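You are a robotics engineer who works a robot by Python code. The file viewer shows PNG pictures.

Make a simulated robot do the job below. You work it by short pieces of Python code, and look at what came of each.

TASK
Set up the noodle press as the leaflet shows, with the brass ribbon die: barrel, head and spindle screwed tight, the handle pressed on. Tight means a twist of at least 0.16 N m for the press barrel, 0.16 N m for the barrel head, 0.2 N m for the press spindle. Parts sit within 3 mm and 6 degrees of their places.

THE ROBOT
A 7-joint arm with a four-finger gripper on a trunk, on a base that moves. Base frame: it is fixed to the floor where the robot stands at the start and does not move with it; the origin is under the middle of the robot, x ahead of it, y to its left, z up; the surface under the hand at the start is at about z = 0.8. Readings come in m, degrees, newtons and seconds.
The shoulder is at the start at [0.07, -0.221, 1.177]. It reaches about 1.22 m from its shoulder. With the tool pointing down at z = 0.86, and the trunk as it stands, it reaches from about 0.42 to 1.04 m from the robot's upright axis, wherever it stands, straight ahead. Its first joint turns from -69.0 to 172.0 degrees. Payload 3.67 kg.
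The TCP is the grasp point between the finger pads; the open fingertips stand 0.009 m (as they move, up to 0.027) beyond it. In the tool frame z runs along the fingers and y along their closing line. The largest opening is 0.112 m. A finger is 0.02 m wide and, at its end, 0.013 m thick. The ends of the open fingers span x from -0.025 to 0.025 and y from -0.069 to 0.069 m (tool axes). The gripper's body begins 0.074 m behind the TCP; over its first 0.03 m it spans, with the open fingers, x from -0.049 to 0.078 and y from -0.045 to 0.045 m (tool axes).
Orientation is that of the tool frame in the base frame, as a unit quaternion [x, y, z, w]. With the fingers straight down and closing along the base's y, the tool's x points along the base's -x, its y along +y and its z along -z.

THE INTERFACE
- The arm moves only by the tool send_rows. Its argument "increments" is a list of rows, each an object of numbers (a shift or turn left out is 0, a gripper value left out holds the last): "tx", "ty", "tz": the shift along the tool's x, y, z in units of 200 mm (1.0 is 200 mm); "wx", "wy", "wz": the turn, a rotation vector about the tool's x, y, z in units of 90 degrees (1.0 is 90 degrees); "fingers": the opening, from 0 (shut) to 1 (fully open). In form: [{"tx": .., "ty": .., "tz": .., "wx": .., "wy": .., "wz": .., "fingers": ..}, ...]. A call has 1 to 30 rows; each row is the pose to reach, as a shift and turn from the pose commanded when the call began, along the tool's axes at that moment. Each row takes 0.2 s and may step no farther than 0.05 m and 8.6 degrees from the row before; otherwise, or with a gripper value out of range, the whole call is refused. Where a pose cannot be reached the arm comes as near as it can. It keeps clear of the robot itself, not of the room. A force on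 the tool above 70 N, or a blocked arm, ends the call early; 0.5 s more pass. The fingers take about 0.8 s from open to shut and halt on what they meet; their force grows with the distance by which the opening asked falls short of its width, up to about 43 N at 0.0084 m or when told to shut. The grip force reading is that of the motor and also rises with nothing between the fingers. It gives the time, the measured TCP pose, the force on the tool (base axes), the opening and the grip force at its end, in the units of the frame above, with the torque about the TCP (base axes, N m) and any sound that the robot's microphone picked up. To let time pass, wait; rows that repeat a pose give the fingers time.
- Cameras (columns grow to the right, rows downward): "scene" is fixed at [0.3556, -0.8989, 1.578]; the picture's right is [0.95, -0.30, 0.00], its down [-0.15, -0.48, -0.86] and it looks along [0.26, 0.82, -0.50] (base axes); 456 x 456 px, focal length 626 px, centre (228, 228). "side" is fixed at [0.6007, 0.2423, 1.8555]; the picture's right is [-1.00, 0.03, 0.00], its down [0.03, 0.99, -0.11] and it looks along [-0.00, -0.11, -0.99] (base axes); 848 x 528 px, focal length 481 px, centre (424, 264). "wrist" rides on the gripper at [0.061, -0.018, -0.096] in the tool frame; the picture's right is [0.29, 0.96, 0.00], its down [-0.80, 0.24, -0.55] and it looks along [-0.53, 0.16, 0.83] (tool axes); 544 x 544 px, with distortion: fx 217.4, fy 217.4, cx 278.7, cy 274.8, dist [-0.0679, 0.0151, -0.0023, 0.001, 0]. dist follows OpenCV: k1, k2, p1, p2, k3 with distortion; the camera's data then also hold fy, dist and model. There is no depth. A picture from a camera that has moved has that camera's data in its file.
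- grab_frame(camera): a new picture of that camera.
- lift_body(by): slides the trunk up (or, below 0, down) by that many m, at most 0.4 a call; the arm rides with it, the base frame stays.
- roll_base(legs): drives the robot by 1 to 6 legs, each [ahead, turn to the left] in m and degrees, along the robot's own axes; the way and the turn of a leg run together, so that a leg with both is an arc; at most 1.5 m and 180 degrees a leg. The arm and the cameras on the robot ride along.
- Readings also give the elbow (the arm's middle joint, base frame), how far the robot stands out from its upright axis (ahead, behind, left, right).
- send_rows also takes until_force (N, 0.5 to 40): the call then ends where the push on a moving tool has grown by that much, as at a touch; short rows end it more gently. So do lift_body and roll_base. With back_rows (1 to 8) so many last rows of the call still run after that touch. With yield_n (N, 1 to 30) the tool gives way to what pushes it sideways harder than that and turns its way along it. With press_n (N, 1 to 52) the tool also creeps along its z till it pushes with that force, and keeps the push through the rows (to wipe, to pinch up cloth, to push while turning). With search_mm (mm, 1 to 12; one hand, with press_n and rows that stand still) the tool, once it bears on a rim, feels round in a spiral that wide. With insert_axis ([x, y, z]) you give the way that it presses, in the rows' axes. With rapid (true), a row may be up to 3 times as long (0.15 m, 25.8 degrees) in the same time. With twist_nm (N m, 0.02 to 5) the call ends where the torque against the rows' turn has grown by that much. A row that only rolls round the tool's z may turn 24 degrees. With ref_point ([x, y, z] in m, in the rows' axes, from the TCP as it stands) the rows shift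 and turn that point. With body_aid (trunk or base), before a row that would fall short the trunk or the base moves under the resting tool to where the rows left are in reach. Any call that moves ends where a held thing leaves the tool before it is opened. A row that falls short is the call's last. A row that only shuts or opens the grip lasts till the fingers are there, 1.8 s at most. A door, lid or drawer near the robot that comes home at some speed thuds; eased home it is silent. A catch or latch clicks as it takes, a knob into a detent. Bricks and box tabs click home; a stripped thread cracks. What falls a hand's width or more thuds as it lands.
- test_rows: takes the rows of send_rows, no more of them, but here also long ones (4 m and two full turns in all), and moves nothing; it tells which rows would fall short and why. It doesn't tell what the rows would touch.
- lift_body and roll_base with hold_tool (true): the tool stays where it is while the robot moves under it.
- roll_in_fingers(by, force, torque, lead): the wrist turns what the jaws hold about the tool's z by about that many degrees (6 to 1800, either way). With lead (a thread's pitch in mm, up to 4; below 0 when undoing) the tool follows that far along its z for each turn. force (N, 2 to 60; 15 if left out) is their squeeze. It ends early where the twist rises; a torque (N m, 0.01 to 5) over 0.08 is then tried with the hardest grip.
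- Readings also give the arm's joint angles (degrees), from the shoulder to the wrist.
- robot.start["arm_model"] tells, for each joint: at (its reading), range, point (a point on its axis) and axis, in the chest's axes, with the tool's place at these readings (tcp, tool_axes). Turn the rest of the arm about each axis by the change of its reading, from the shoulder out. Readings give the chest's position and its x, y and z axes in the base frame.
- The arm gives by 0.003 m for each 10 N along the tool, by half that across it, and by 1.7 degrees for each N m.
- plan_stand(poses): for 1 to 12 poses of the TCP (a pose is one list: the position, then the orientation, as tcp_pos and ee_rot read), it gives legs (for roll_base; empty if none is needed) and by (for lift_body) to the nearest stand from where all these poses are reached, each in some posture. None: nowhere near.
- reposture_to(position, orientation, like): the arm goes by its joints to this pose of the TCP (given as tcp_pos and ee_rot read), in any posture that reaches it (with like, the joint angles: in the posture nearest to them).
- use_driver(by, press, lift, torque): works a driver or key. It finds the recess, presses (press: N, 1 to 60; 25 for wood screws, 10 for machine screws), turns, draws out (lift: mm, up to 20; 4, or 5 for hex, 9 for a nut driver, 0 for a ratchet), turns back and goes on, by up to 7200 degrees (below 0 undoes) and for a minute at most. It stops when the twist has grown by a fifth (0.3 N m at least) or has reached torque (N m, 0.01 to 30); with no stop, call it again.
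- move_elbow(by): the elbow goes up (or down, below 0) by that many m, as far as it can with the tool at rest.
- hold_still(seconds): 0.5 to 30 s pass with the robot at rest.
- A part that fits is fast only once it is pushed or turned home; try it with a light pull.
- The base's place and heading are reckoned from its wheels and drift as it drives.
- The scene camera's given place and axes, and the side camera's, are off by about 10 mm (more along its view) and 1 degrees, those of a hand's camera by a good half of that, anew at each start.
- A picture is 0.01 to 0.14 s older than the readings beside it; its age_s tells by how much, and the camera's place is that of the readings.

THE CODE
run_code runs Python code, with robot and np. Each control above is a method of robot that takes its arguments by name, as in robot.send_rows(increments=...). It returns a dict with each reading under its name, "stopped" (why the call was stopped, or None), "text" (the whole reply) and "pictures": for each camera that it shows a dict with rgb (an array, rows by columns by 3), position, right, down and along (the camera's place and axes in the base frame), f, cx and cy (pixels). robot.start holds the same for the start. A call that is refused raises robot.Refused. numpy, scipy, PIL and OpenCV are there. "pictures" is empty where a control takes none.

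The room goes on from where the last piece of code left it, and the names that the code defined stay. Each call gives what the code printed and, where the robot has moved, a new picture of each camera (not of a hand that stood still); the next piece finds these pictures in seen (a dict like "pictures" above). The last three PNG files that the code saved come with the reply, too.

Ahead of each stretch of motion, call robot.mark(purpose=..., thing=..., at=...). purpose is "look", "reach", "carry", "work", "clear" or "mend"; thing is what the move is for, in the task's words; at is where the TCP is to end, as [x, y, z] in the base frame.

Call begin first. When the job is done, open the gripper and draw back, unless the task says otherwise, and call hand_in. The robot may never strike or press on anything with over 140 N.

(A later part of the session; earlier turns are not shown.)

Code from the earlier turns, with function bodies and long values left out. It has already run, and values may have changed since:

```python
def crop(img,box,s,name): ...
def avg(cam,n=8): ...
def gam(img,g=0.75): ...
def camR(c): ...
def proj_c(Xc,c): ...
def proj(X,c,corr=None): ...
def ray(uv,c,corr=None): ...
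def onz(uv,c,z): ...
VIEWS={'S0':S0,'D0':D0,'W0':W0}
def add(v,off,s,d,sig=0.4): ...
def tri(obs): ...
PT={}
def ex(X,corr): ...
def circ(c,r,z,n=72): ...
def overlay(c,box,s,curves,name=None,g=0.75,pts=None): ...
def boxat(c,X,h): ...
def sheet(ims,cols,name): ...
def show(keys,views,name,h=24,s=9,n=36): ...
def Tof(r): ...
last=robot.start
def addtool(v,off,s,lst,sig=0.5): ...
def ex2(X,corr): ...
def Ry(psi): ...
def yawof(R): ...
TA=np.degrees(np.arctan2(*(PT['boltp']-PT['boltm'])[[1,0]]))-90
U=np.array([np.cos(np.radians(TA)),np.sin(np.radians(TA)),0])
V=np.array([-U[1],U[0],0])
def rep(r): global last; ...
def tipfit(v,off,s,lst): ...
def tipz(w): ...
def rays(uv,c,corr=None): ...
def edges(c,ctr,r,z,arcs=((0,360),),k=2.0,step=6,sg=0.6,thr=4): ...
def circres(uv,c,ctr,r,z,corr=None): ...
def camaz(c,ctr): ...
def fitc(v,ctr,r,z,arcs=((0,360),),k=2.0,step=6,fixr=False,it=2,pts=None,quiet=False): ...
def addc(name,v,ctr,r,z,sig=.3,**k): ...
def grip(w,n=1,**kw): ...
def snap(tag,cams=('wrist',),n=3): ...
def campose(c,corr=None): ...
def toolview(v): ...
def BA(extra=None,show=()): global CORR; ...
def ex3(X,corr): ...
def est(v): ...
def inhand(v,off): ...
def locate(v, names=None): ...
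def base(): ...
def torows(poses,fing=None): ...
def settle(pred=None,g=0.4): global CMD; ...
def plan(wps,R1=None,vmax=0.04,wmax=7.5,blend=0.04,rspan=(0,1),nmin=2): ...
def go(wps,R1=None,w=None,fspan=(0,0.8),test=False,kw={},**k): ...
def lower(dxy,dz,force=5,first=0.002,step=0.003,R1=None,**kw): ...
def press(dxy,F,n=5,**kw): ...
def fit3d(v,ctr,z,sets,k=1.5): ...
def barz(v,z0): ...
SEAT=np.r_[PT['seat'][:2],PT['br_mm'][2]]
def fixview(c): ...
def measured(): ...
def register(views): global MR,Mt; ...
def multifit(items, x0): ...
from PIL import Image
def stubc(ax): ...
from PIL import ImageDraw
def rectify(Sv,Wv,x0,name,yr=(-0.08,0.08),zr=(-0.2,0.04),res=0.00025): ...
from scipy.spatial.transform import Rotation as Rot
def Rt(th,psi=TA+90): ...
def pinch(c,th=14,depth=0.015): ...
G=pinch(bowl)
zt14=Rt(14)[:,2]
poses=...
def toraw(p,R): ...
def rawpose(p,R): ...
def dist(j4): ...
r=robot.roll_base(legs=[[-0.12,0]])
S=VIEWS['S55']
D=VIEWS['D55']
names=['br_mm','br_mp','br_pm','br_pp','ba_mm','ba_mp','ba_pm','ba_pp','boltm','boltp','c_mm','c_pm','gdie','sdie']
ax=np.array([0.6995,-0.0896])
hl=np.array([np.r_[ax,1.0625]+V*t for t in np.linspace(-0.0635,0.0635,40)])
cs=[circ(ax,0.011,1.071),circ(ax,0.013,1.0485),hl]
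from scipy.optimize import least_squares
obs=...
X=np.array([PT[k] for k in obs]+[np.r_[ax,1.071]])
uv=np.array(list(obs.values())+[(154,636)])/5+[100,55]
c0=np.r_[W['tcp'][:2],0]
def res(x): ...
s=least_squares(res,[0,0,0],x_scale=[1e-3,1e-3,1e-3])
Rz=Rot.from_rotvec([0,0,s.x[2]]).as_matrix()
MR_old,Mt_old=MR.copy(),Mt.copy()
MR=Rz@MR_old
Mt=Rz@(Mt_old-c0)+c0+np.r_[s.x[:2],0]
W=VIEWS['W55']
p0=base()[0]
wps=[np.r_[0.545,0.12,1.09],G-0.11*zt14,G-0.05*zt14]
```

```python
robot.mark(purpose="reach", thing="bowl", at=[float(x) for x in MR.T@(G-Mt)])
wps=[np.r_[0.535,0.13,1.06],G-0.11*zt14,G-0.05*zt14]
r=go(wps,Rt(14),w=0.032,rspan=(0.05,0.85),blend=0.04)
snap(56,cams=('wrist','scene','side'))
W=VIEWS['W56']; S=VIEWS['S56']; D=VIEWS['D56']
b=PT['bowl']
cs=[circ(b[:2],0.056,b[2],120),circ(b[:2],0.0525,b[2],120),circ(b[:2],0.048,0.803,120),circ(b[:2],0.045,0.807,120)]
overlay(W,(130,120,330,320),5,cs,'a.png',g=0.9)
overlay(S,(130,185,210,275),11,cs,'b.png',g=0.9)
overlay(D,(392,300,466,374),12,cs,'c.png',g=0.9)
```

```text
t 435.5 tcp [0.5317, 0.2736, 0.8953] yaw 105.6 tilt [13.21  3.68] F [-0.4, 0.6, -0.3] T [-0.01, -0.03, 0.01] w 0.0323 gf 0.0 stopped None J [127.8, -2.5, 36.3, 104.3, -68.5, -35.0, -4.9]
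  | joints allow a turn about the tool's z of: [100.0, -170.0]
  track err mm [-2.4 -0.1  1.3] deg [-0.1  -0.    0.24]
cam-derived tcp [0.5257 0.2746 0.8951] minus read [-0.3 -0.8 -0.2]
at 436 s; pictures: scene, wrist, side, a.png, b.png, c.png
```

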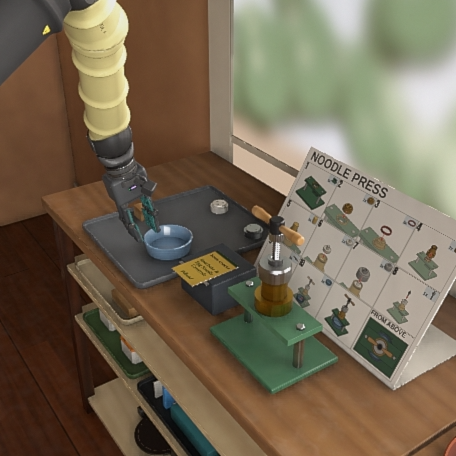

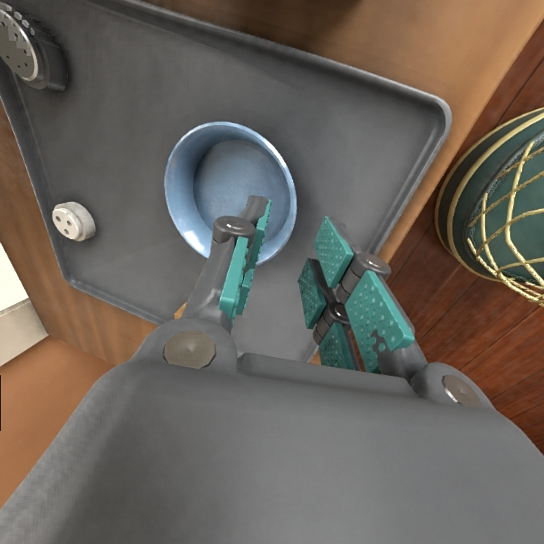

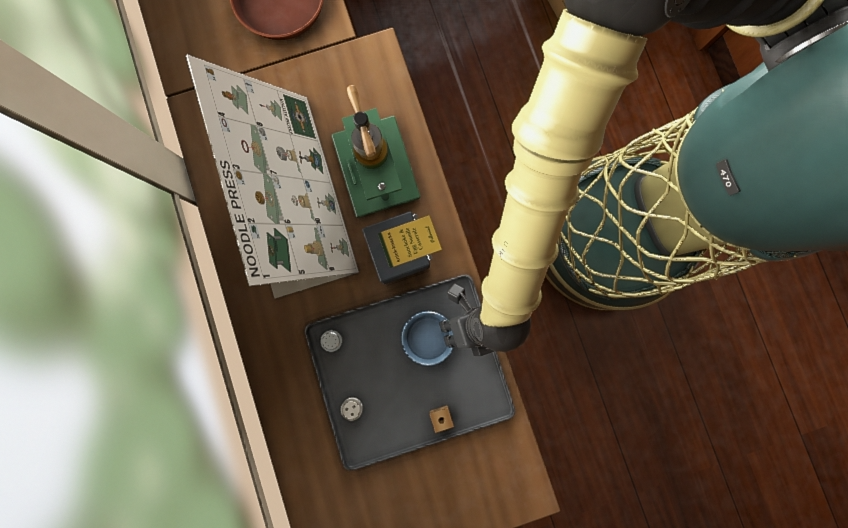

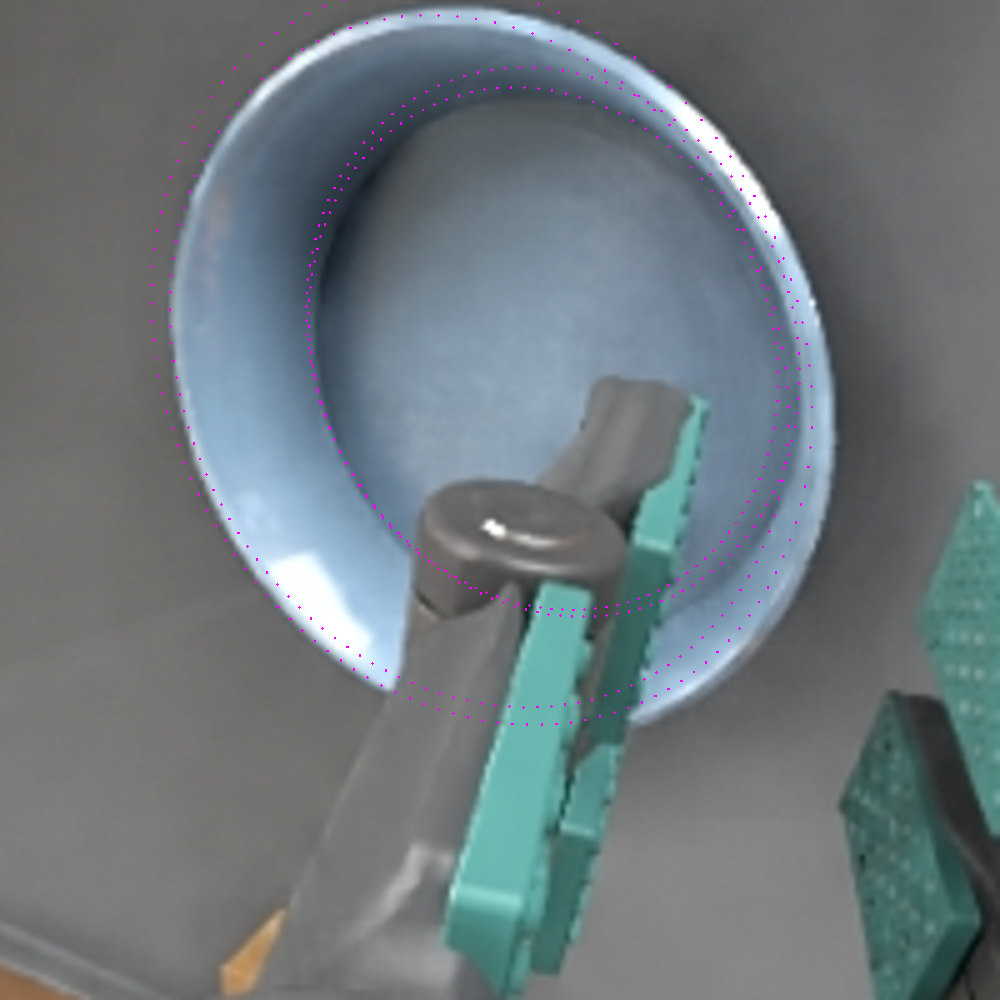

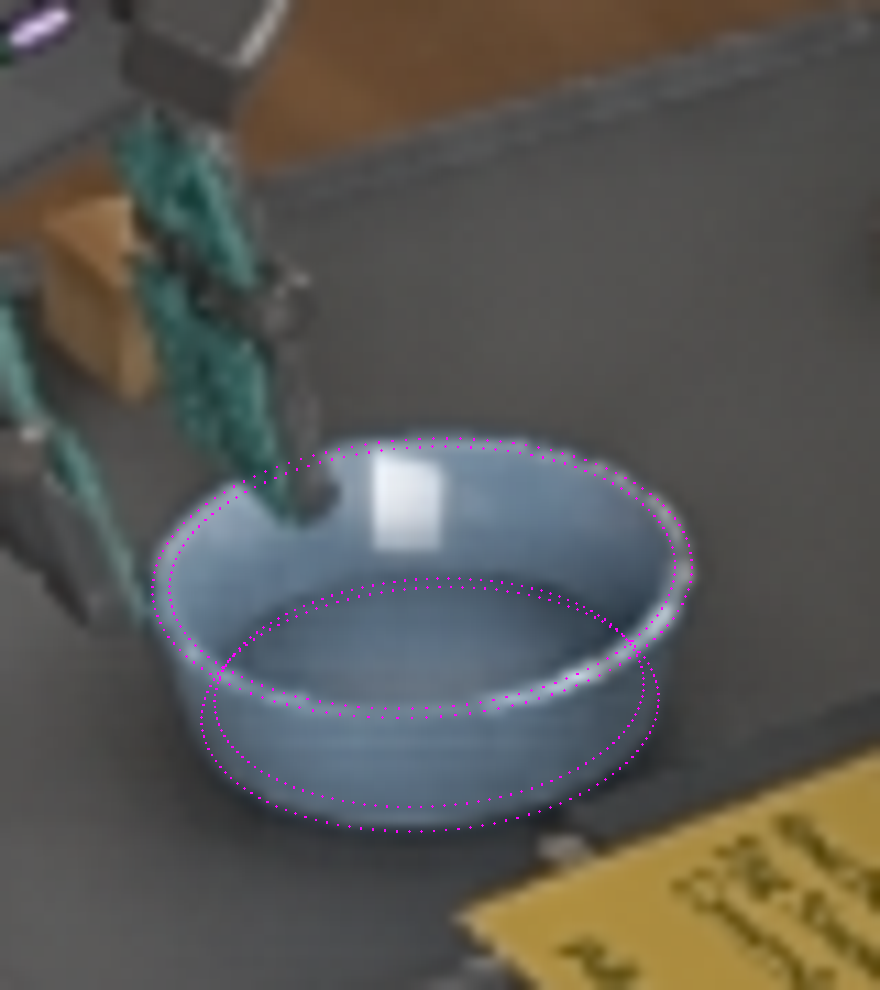

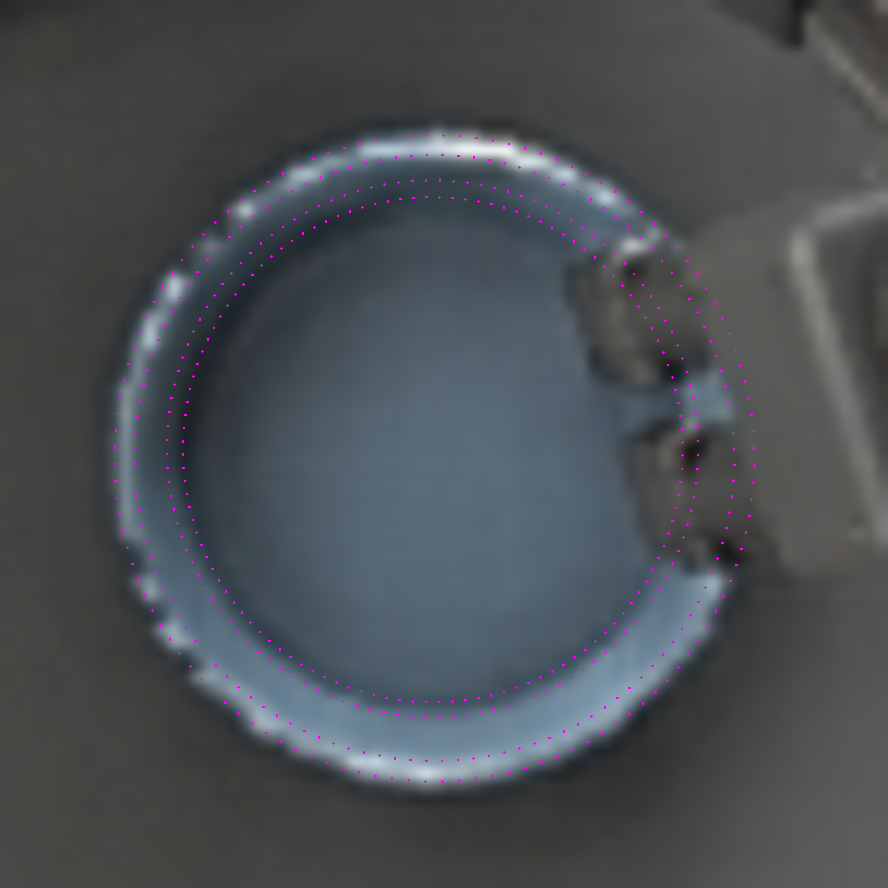

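```python
from scipy.ndimage import map_coordinates, gaussian_filter
def edgepts(c,ctr,r,z,angs,span=0.005,sign=-1,chan=None,Rm=None):
    im=np.asarray(c['rgb']).astype(float)
    g=gaussian_filter(im[...,2] if chan is None else chan(im),0.6)
    out=[]
    for a in np.radians(angs):
        rs=np.linspace(r-span,r+span,61)
        P=np.stack([ctr[0]+rs*np.cos(a),ctr[1]+rs*np.sin(a),np.full(61,z)],1)
        if Rm is not None: P=Rm(P)
        uv=proj(P,c); v=map_coordinates(g,[uv[:,1]-0.5,uv[:,0]-0.5],order=3)
        d=np.gradient(v)*sign; i=np.argmax(d[3:-3])+3
        out.append((uv[i],d[i]))
    return np.array([o[0] for o in out]),np.array([o[1] for o in out])
angs=np.arange(0,360,5)
uv,st=edgepts(W,b[:2],0.0555,b[2],angs)
def vis(uv): # not on the finger
    x,y=uv[:,0],uv[:,1]
    return ~((y>235)&(x>200)&(x<262))
m=vis(uv)&(st>0.8)
def fitcirc(uv,c,z):
    P=np.array([np.ravel(onz(u,c,z)) for u in uv])[:,:2]
    s=least_squares(lambda x:np.linalg.norm(P-x[:2],axis=1)-x[2],np.r_[P.mean(0),0.05],loss='soft_l1',f_scale=0.0003)
    return s.x,np.std(s.fun)
for z in (0.830,0.833,0.8356,0.838): 
    x,sd=fitcirc(uv[m],W,z); print(z,np.round(x,4),round(sd*1e3,2),m.sum())
uvD,stD=edgepts(VIEWS['D55'],b[:2],0.056,b[2],angs); print('side',fitcirc(uvD,VIEWS['D55'],0.835))
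print('dies',[np.round(proj(PT[k],W),1) for k in('gdie','sdie')])
I=Image.fromarray(np.asarray(W['rgb']).astype(np.uint8)); d=ImageDraw.Draw(I)
for u in uv[m]: d.point(tuple(u),fill=(255,0,0))
I.crop((130,100,330,300)).resize((1000,1000),Image.NEAREST).save('a.png')
overlay(W,(0,0,110,260),4,[],'b.png',pts=[PT['gdie'],PT['sdie']])
```

```text
0.83 [0.5884 0.2964 0.0579] 0.43 59
0.833 [0.5875 0.295  0.0569] 0.43 59
0.8356 [0.5868 0.2937 0.0559] 0.42 59
0.838 [0.5861 0.2926 0.0551] 0.41 59
side (array([0.5909505 , 0.29334655, 0.05597273]), np.float64(0.0005166373654155627))
dies [array([[ 8.6, 39.6]]), array([[ 61.8, 220.2]])]
at 436 s; pictures: a.png, b.png
```

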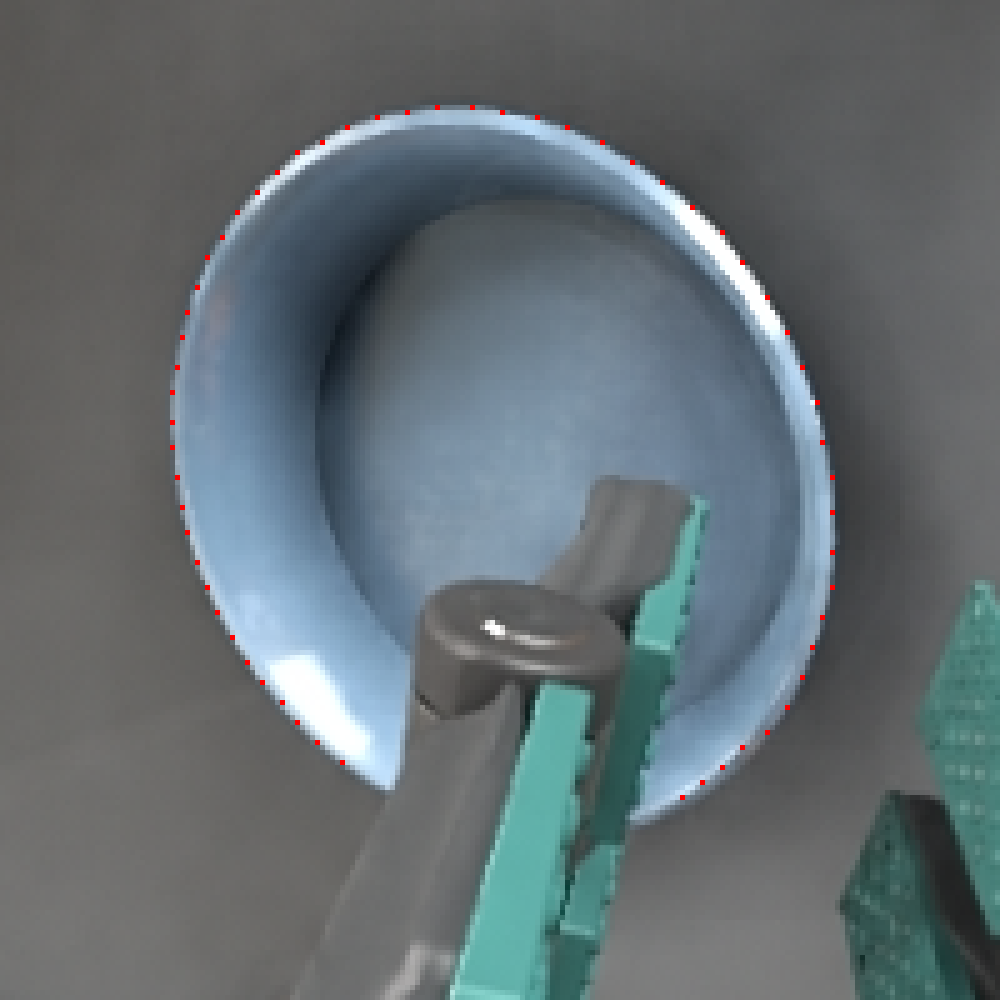

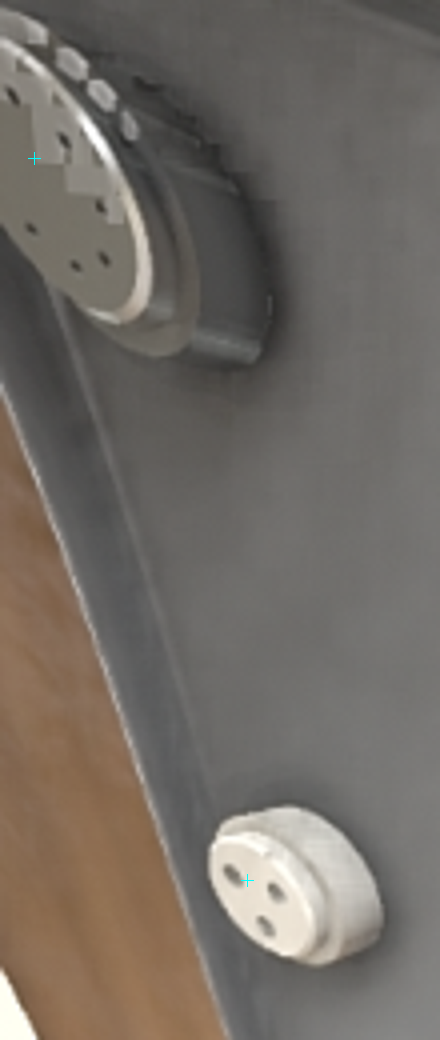

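```python
bc=np.array([0.5868,0.2937,0.8356])
pp=np.array([(318,430),(325,360),(350,300),(400,245),(460,208),(530,198),(600,208),(680,255),(740,330),(770,620),(700,700),(335,530),(370,610),(405,650)])/5+[130,100]
def f(x): return [np.linalg.norm(np.ravel(onz(u,W,x[1]))[:2]-bc[:2])-x[0] for u in pp]
s=least_squares(f,[0.045,0.807]); print(s.x,np.round(np.array(s.fun)*1e3,1))
print('lean',np.degrees(np.arctan((0.053-s.x[0])/(0.8356-s.x[1]))))
cs=[circ(bc[:2],0.056,bc[2],120),circ(bc[:2],0.053,bc[2],120),circ(bc[:2],s.x[0],s.x[1],120)]
overlay(W,(150,110,310,280),6,cs,'a.png',g=0.9)
cs=[circ(b[:2],0.056,b[2],60)]+[circ(b[:2],0.056-dz*np.tan(np.radians(14)),b[2]-dz,60) for dz in (0.011,0.022,0.0326)]
overlay(VIEWS['S55'],(135,215,205,270),13,cs,'b.png',g=0.6)
crop((255*(np.asarray(VIEWS['S55']['rgb'])/255.)**0.6).astype(np.uint8),(135,215,205,270),13,'c.png')
```

```text
[0.04574613 0.80929905] [-0.4  0.1  0.2 -0.1  0.4  0.2  0.4 -0.1 -1.1  0.2  0.5 -0.7  0.4 -0. ]
lean 15.418987645624707
at 436 s; pictures: a.png, b.png, c.png
```

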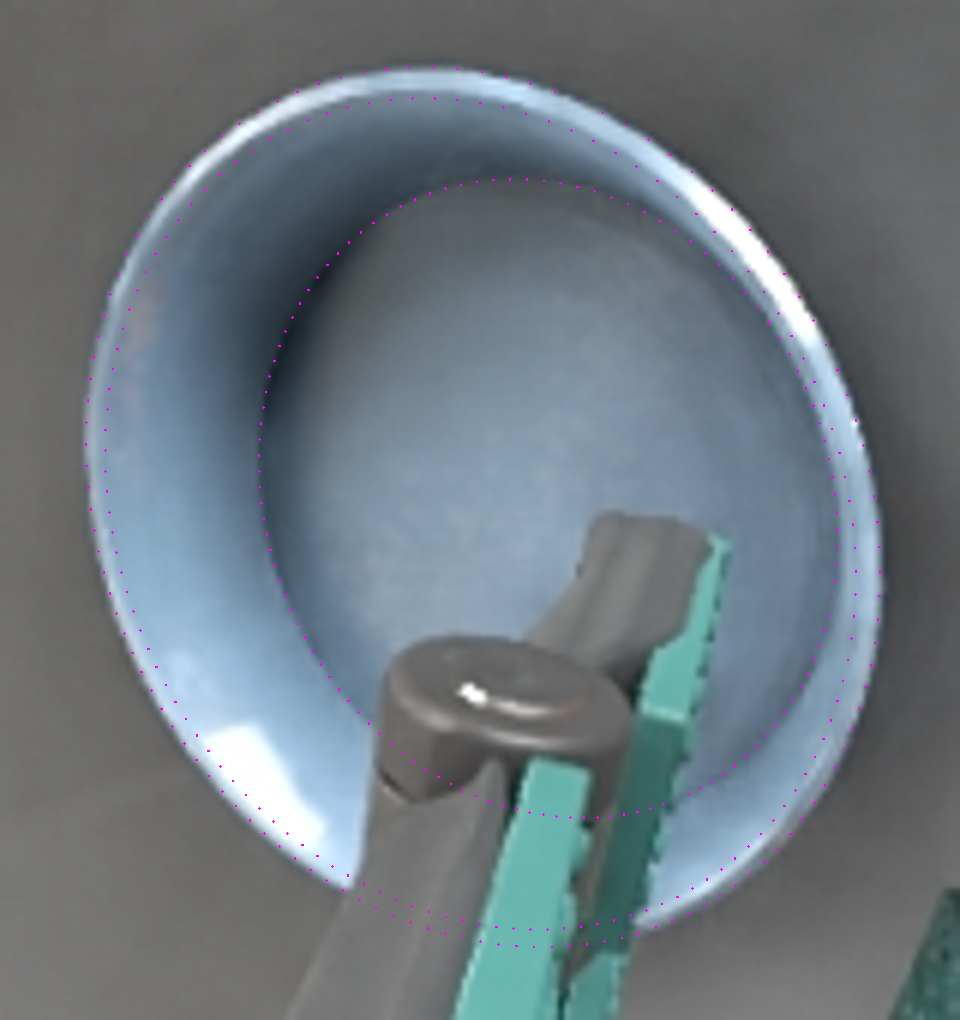

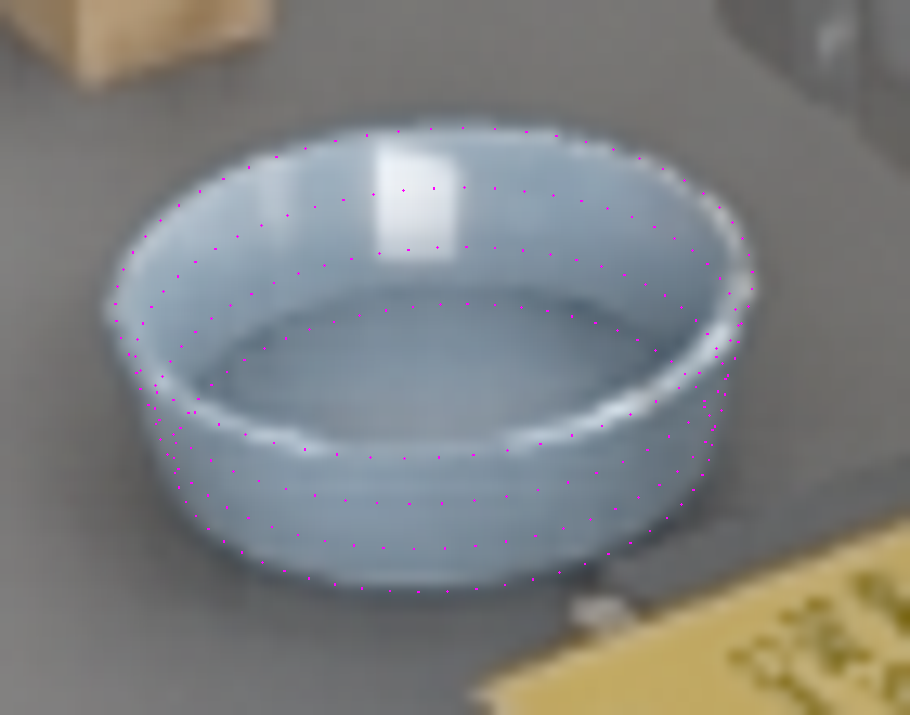

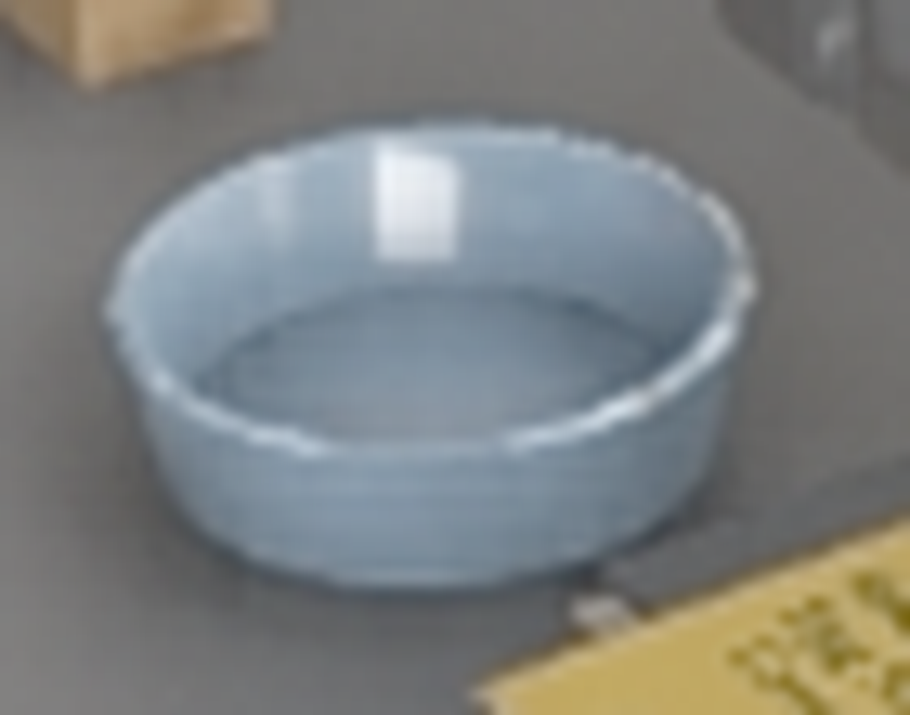

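```python
G=pinch(bc)
print(G, base()[0], measured()[0])
r=go([G-0.028*zt14,G],Rt(14),kw=dict(until_force=3))
snap(57,cams=('wrist','scene'))
W=VIEWS['W57']
uv,st=edgepts(W,bc[:2],0.0559,bc[2],angs)
cs=[circ(bc[:2],0.056,bc[2],120),circ(bc[:2],0.0457,0.8093,120)]
overlay(W,(100,110,340,330),4,cs,'a.png',g=0.9)
p,R=measured(); print((p-G)@U*1e3,(p-G)@V*1e3,(p-G)[2]*1e3)
```

```text
[0.53557591 0.27854395 0.84530296] [0.52715175 0.27469075 0.89434503] [0.52573133 0.27463058 0.89509549]
t 437.9 tcp [0.5413, 0.2776, 0.8441] yaw 105.6 tilt [13.15  3.59] F [-0.8, 0.4, -0.4] T [0.02, -0.01, -0.03] w 0.0323 gf 0.1 stopped None J [123.9, -5.0, 33.6, 101.8, -71.0, -32.1, -2.8]
  | joints allow a turn about the tool's z of: [100.0, -170.0]
  track err mm [-0.2  1.4 -1.9] deg [-0.12  0.03  0.11]
cam-derived tcp [0.5353 0.28   0.8434] minus read [-0.3  0.3 -0.7]
0.17165639396891896 1.434093488257922 -1.9224800283038634
at 438 s; pictures: scene, wrist, side, a.png
```

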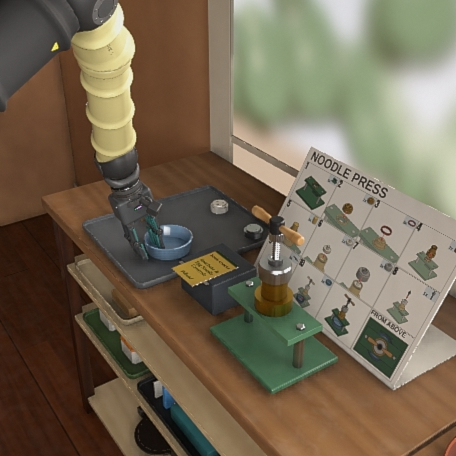

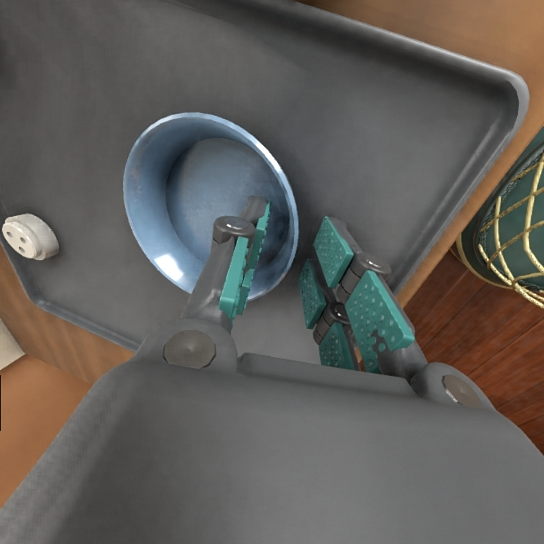

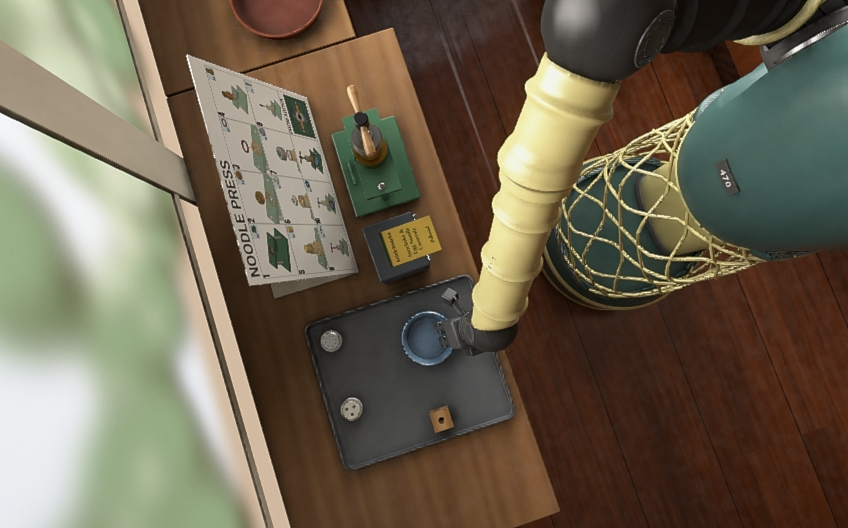

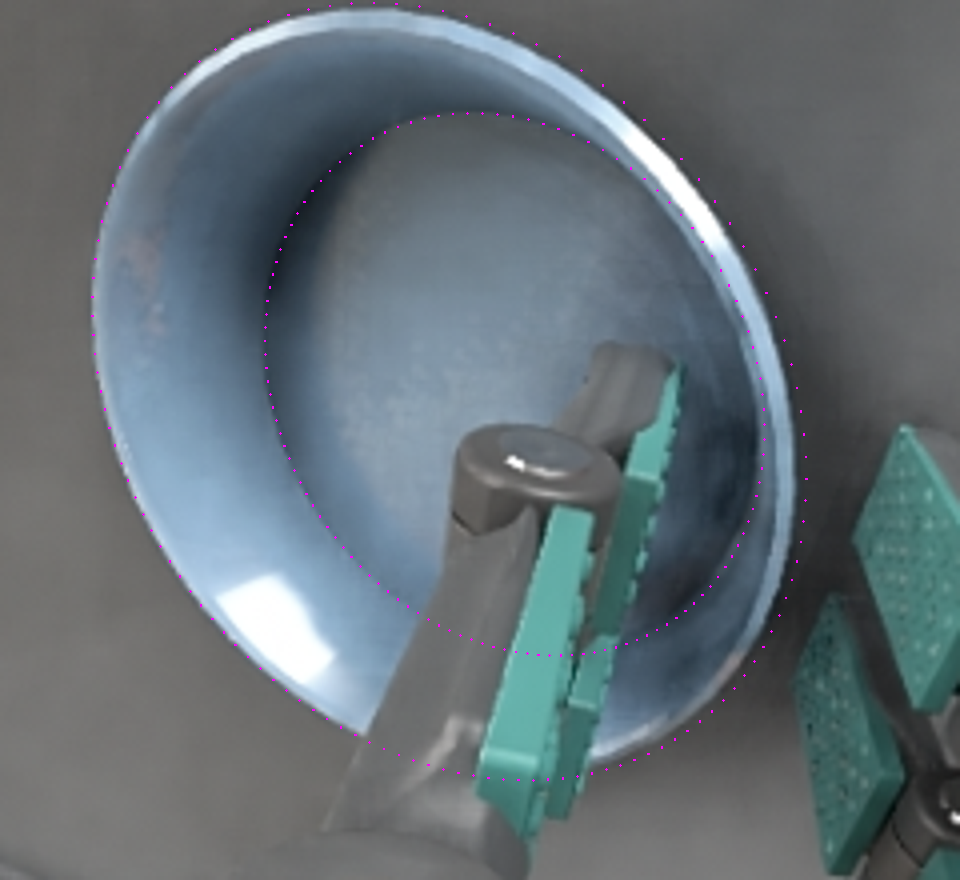

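```python
r=grip(0.005)
snap(58,cams=('wrist','scene'))
def vis2(uv):
    x,y=uv[:,0],uv[:,1]
    return ~(((y>255)&(x>185))|((x>285)&(y>205)))
def fitrim(c,ctr,r=0.056,mask=vis2,show=None,tilt=True,ang=np.arange(0,360,4),span=0.005,chan=None):
    # 3D circle of known radius: centre and tilt about V and U
    x=np.r_[ctr,0,0]
    for it in range(3):
        def Rm(P,x=x):
            Rr=Rot.from_rotvec(x[3]*V+x[4]*U).as_matrix(); return (P-np.r_[x[:3]])@Rr.T+x[:3]
        uv,st=edgepts(c,x[:2],r,x[2],ang,span=span if it==0 else 0.003,Rm=Rm,chan=chan)
        m=mask(uv)&(st>0.6)
        def res(y):
            Rr=Rot.from_rotvec(y[3]*V+y[4]*U).as_matrix()
            a=np.linspace(0,2*np.pi,1440); P=np.stack([r*np.cos(a),r*np.sin(a),0*a],1)@Rr.T+y[:3]
            q=proj(P,c); o=[]
            for u in uv[m]:
                i=np.argmin(((q-u)**2).sum(1)); t=q[(i+1)%1440]-q[i-1]; t/=np.linalg.norm(t); o.append((u-q[i])@np.array([-t[1],t[0]]))
            return np.r_[o,y[3:]*(0.01 if tilt else 1e3)]
        s=least_squares(res,x,loss='soft_l1',f_scale=0.4,diff_step=None,x_scale=[1e-3]*3+[0.02]*2); x=s.x
    if show:
        I=Image.fromarray(np.asarray(c['rgb']).astype(np.uint8)); d=ImageDraw.Draw(I)
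        for u in uv[m]: d.point(tuple(u),fill=(255,0,0))
        I.crop((100,90,350,340)).resize((1000,1000),Image.NEAREST).save(show)
    return x[:3],np.degrees(x[3:]),np.std(s.fun[:-2]),m.sum()
print('before',fitrim(VIEWS['W57'],bc))
print('after',fitrim(VIEWS['W58'],bc,show='a.png'))
crop(VIEWS['S58']['rgb'],(110,200,210,280),9,'b.png')
```

```text
t 438.7 tcp [0.5409, 0.2773, 0.8447] yaw 105.8 tilt [13.14  3.61] F [2.1, 0.0, 1.6] T [0.0, -0.01, -0.01] w 0.0118 gf 27.9 stopped None J [124.0, -4.9, 33.6, 101.9, -70.9, -32.0, -2.9]
  | mean force: [1.05, -0.14, 1.04] | joints allow a turn about the tool's z of: [100.0, -170.0]
cam-derived tcp [0.5334 0.2795 0.8448] minus read [-1.8  0.2  0.1]
before (array([0.58803936, 0.29493394, 0.83385611]), array([-0.27805545,  0.0437196 ]), np.float64(0.11852964882100585), np.int64(57))
after (array([0.58342814, 0.2948929 , 0.83415335]), array([-0.50384891,  0.29918936]), np.float64(0.13559863065239236), np.int64(56))
at 439 s; pictures: scene, wrist, side, a.png, b.png
```

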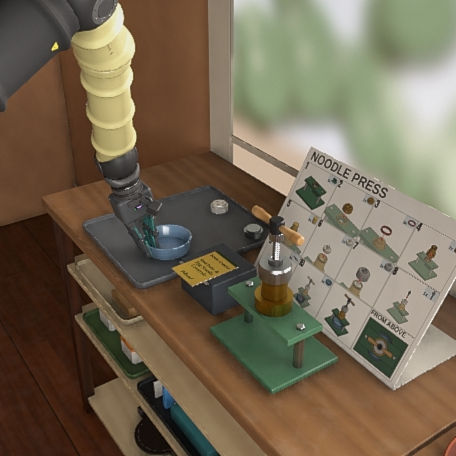

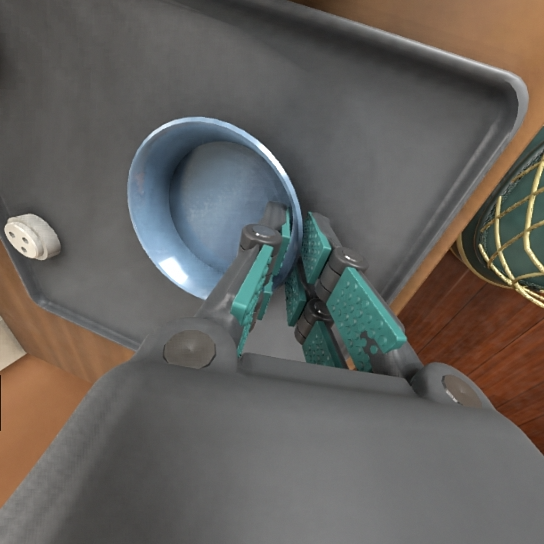

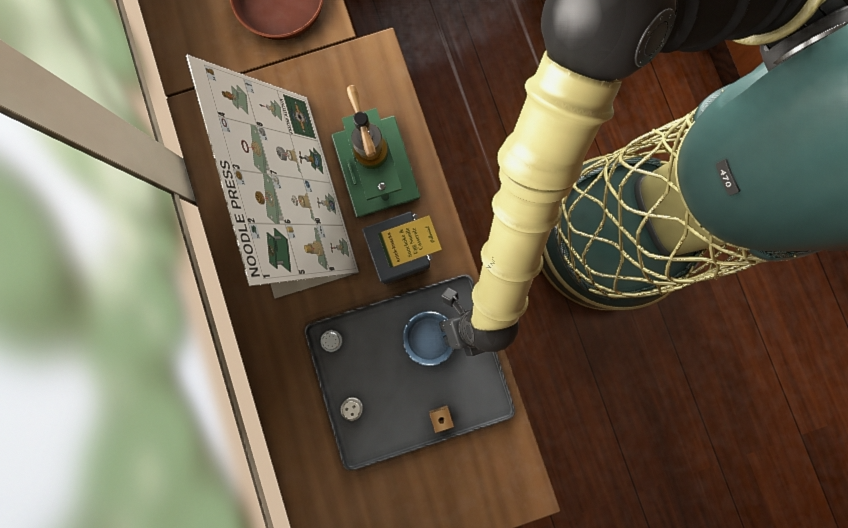

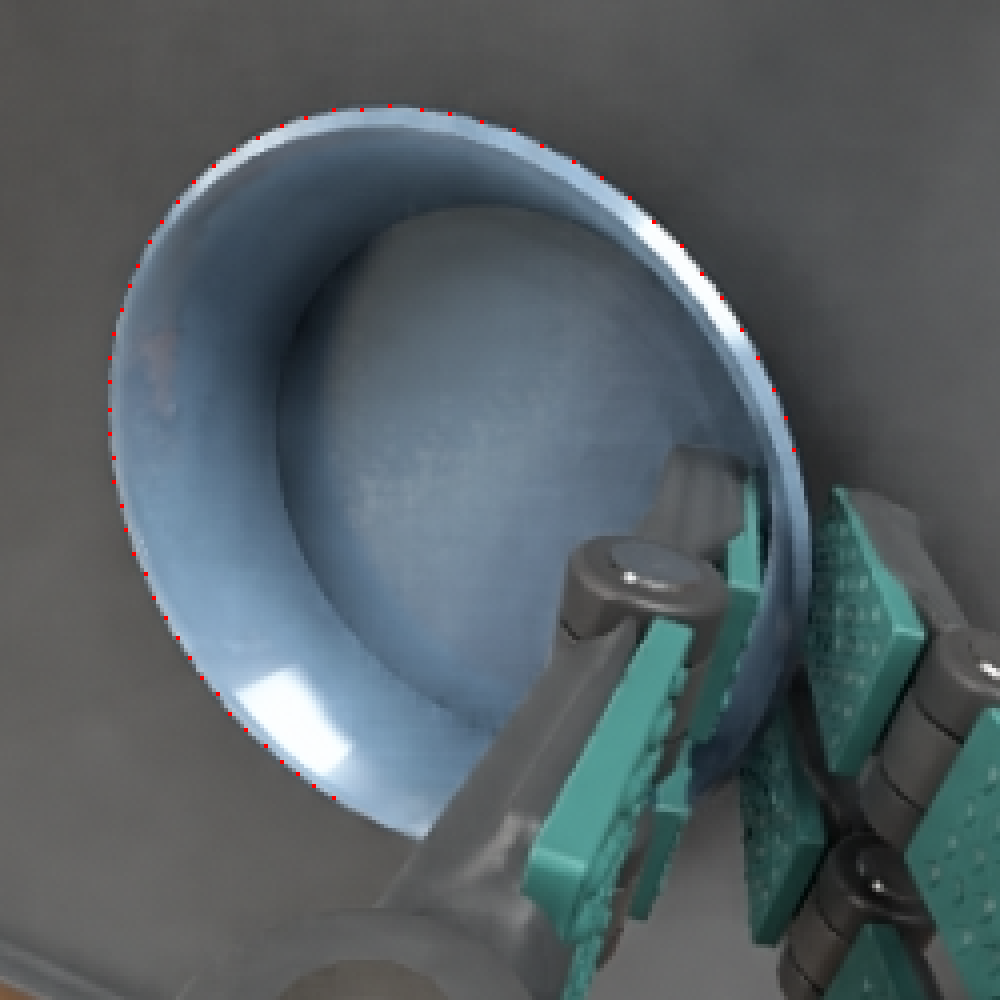

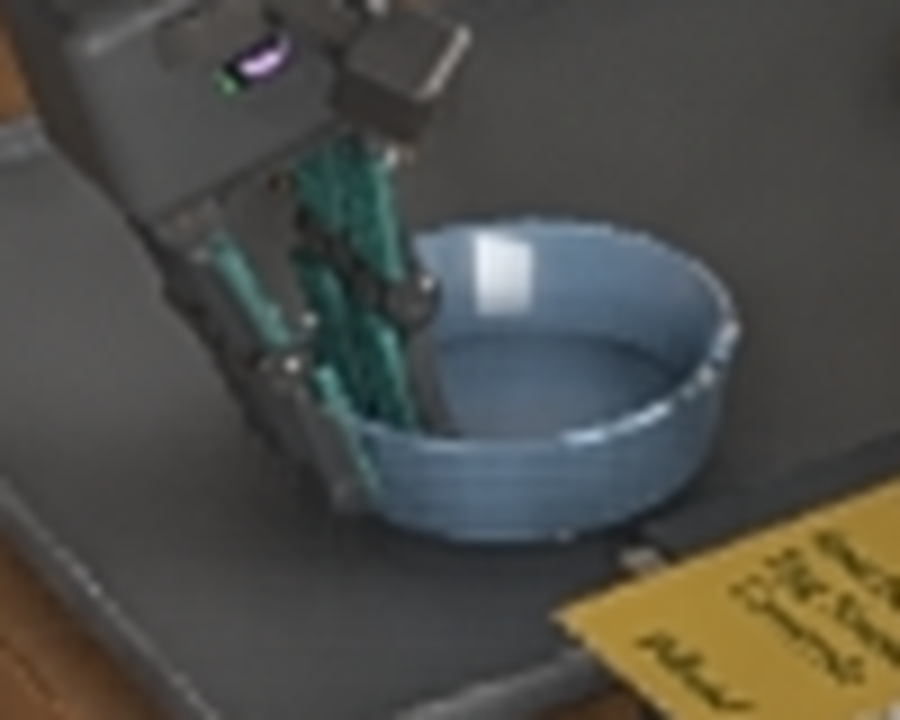

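```python
p,R=measured()
c0=np.array([0.58343,0.29489,0.83415]); off=c0-p
print(off@U,off@V,off[2])
def uvz(u,v,z): return u*U+v*V+np.array([0,0,z])
SU=SEAT@U; SV=SEAT@V; print(SU,SV)
robot.mark(purpose="carry", thing="bowl", at=[float(x) for x in MR.T@(uvz(SU-0.016,SV,0.840)-off-Mt)])
cw=[c0+[0,0,0.055],uvz(0.60,0.04,0.936),uvz(SU-0.115,-0.225,0.936),uvz(SU-0.115,SV,0.895),uvz(SU-0.112,SV,0.851)]
wps=[c-off for c in cw]
go(wps,Rt(14),blend=0.04,test=True)
r=go(wps,Rt(14),blend=0.04)
snap(59,cams=('wrist','scene','side'))
print(last['elbow'])
```

```text
0.05235366367756359 0.0005657135647884755 -0.01061697923953775
0.6450010575699663 -0.28436077148289857
every row is in reach
t 442.6 tcp [0.5391, -0.1408, 0.8595] yaw 105.8 tilt [12.99  3.59] F [0.1, -0.4, -3.1] T [-0.03, 0.09, -0.01] w 0.0118 gf 28.5 stopped None J [139.7, 29.5, 6.2, 130.8, -107.5, -23.6, -0.1]
  | joints allow a turn about the tool's z of: [190.0, -230.0]
  track err mm [-2.  -3.6 -1.3] deg [-0.18  0.23  0.09]
cam-derived tcp [ 0.5397 -0.1404  0.8604] minus read [-0.  -1.6  0.9]
[0.404, -0.3688, 1.5007]
at 443 s; pictures: scene, wrist, side
```

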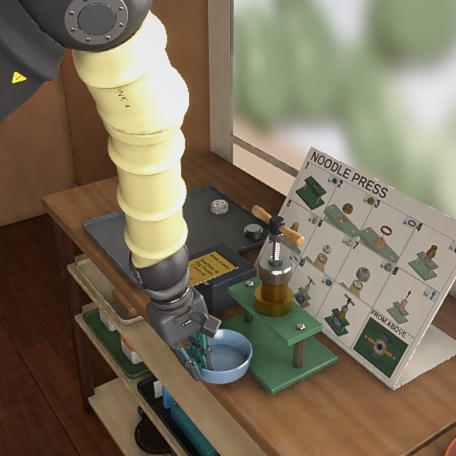

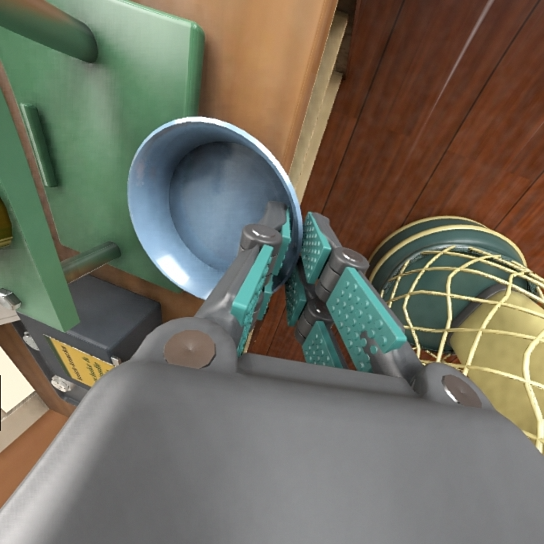

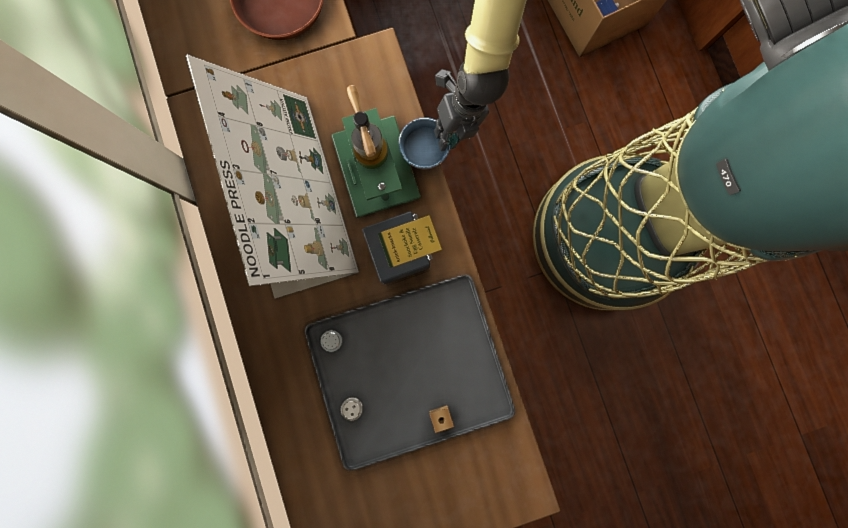

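```python
W=VIEWS['W59']; S=VIEWS['S59']; D=VIEWS['D59']
p,R=measured()
bl=lambda im: im[...,2]-0.7*im[...,1]+0.0*im[...,0]
res_=fitrim(W,p+off,show='b.png',chan=lambda im:(im[...,2]*2-im[...,1]-0.3*im[...,0]))
print(res_); c=res_[0]; print('off',(c-p)@U,(c-p)@V,(c-p)[2],' rel seat',(c@U-SU),(c@V-SV),c[2])
def st(u,v,z): return uvz(SU+u,SV+v,z)
def seg(a,b,n=40): return np.linspace(a,b,n)
def standcurves():
    cs=[circ(st(0,s*0.075,0)[:2],0.007,0.8087,40) for s in (-1,1)]
    cs+=[seg(PT['ba_mm'],PT['ba_mp']),seg(PT['ba_mm'],PT['ba_pm']),seg(PT['ba_pm'],PT['ba_pp']),seg(PT['ba_mp'],PT['ba_pp']),seg(PT['br_mm'],PT['br_mp'])]
    cs+=[seg(st(0.051,-0.029,0.8087),st(0.051,0.029,0.8087),20),seg(st(0.051,-0.029,0.8167),st(0.051,0.029,0.8167),20)]
    return cs
overlay(W,(0,0,230,340),3,standcurves(),'a.png',pts=[PT[n] for n in names],g=0.9)
uvD,stD=edgepts(D,c[:2],0.056,c[2],np.arange(-80,130,5),chan=lambda im:(im[...,2]*2-im[...,1]-0.3*im[...,0])); x,sd=fitcirc(uvD,D,c[2]); print('side',x,sd,(np.r_[x[:2],0]@U-SU),(np.r_[x[:2],0]@V-SV))
overlay(S,(180,290,345,400),6,standcurves()+[circ(c[:2],0.056,c[2]),circ(c[:2],0.048,c[2]-0.031)],'c.png',g=0.8)
```

```text
(array([ 0.5895528 , -0.12522408,  0.85031835]), array([-0.1793693 , -0.05206628]), np.float64(0.13627671734577745), np.int64(56))
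off 0.05209891423962202 0.0004198306945988252 -0.010039312335618389  rel seat -0.11520292527134601 -0.0029848678480376423 0.8503183518582704
side [ 0.58812243 -0.12557425  0.05640548] 0.00060294095321301 -0.11667386637142241 -0.0029148182613368268
at 443 s; pictures: b.png, a.png, c.png
```

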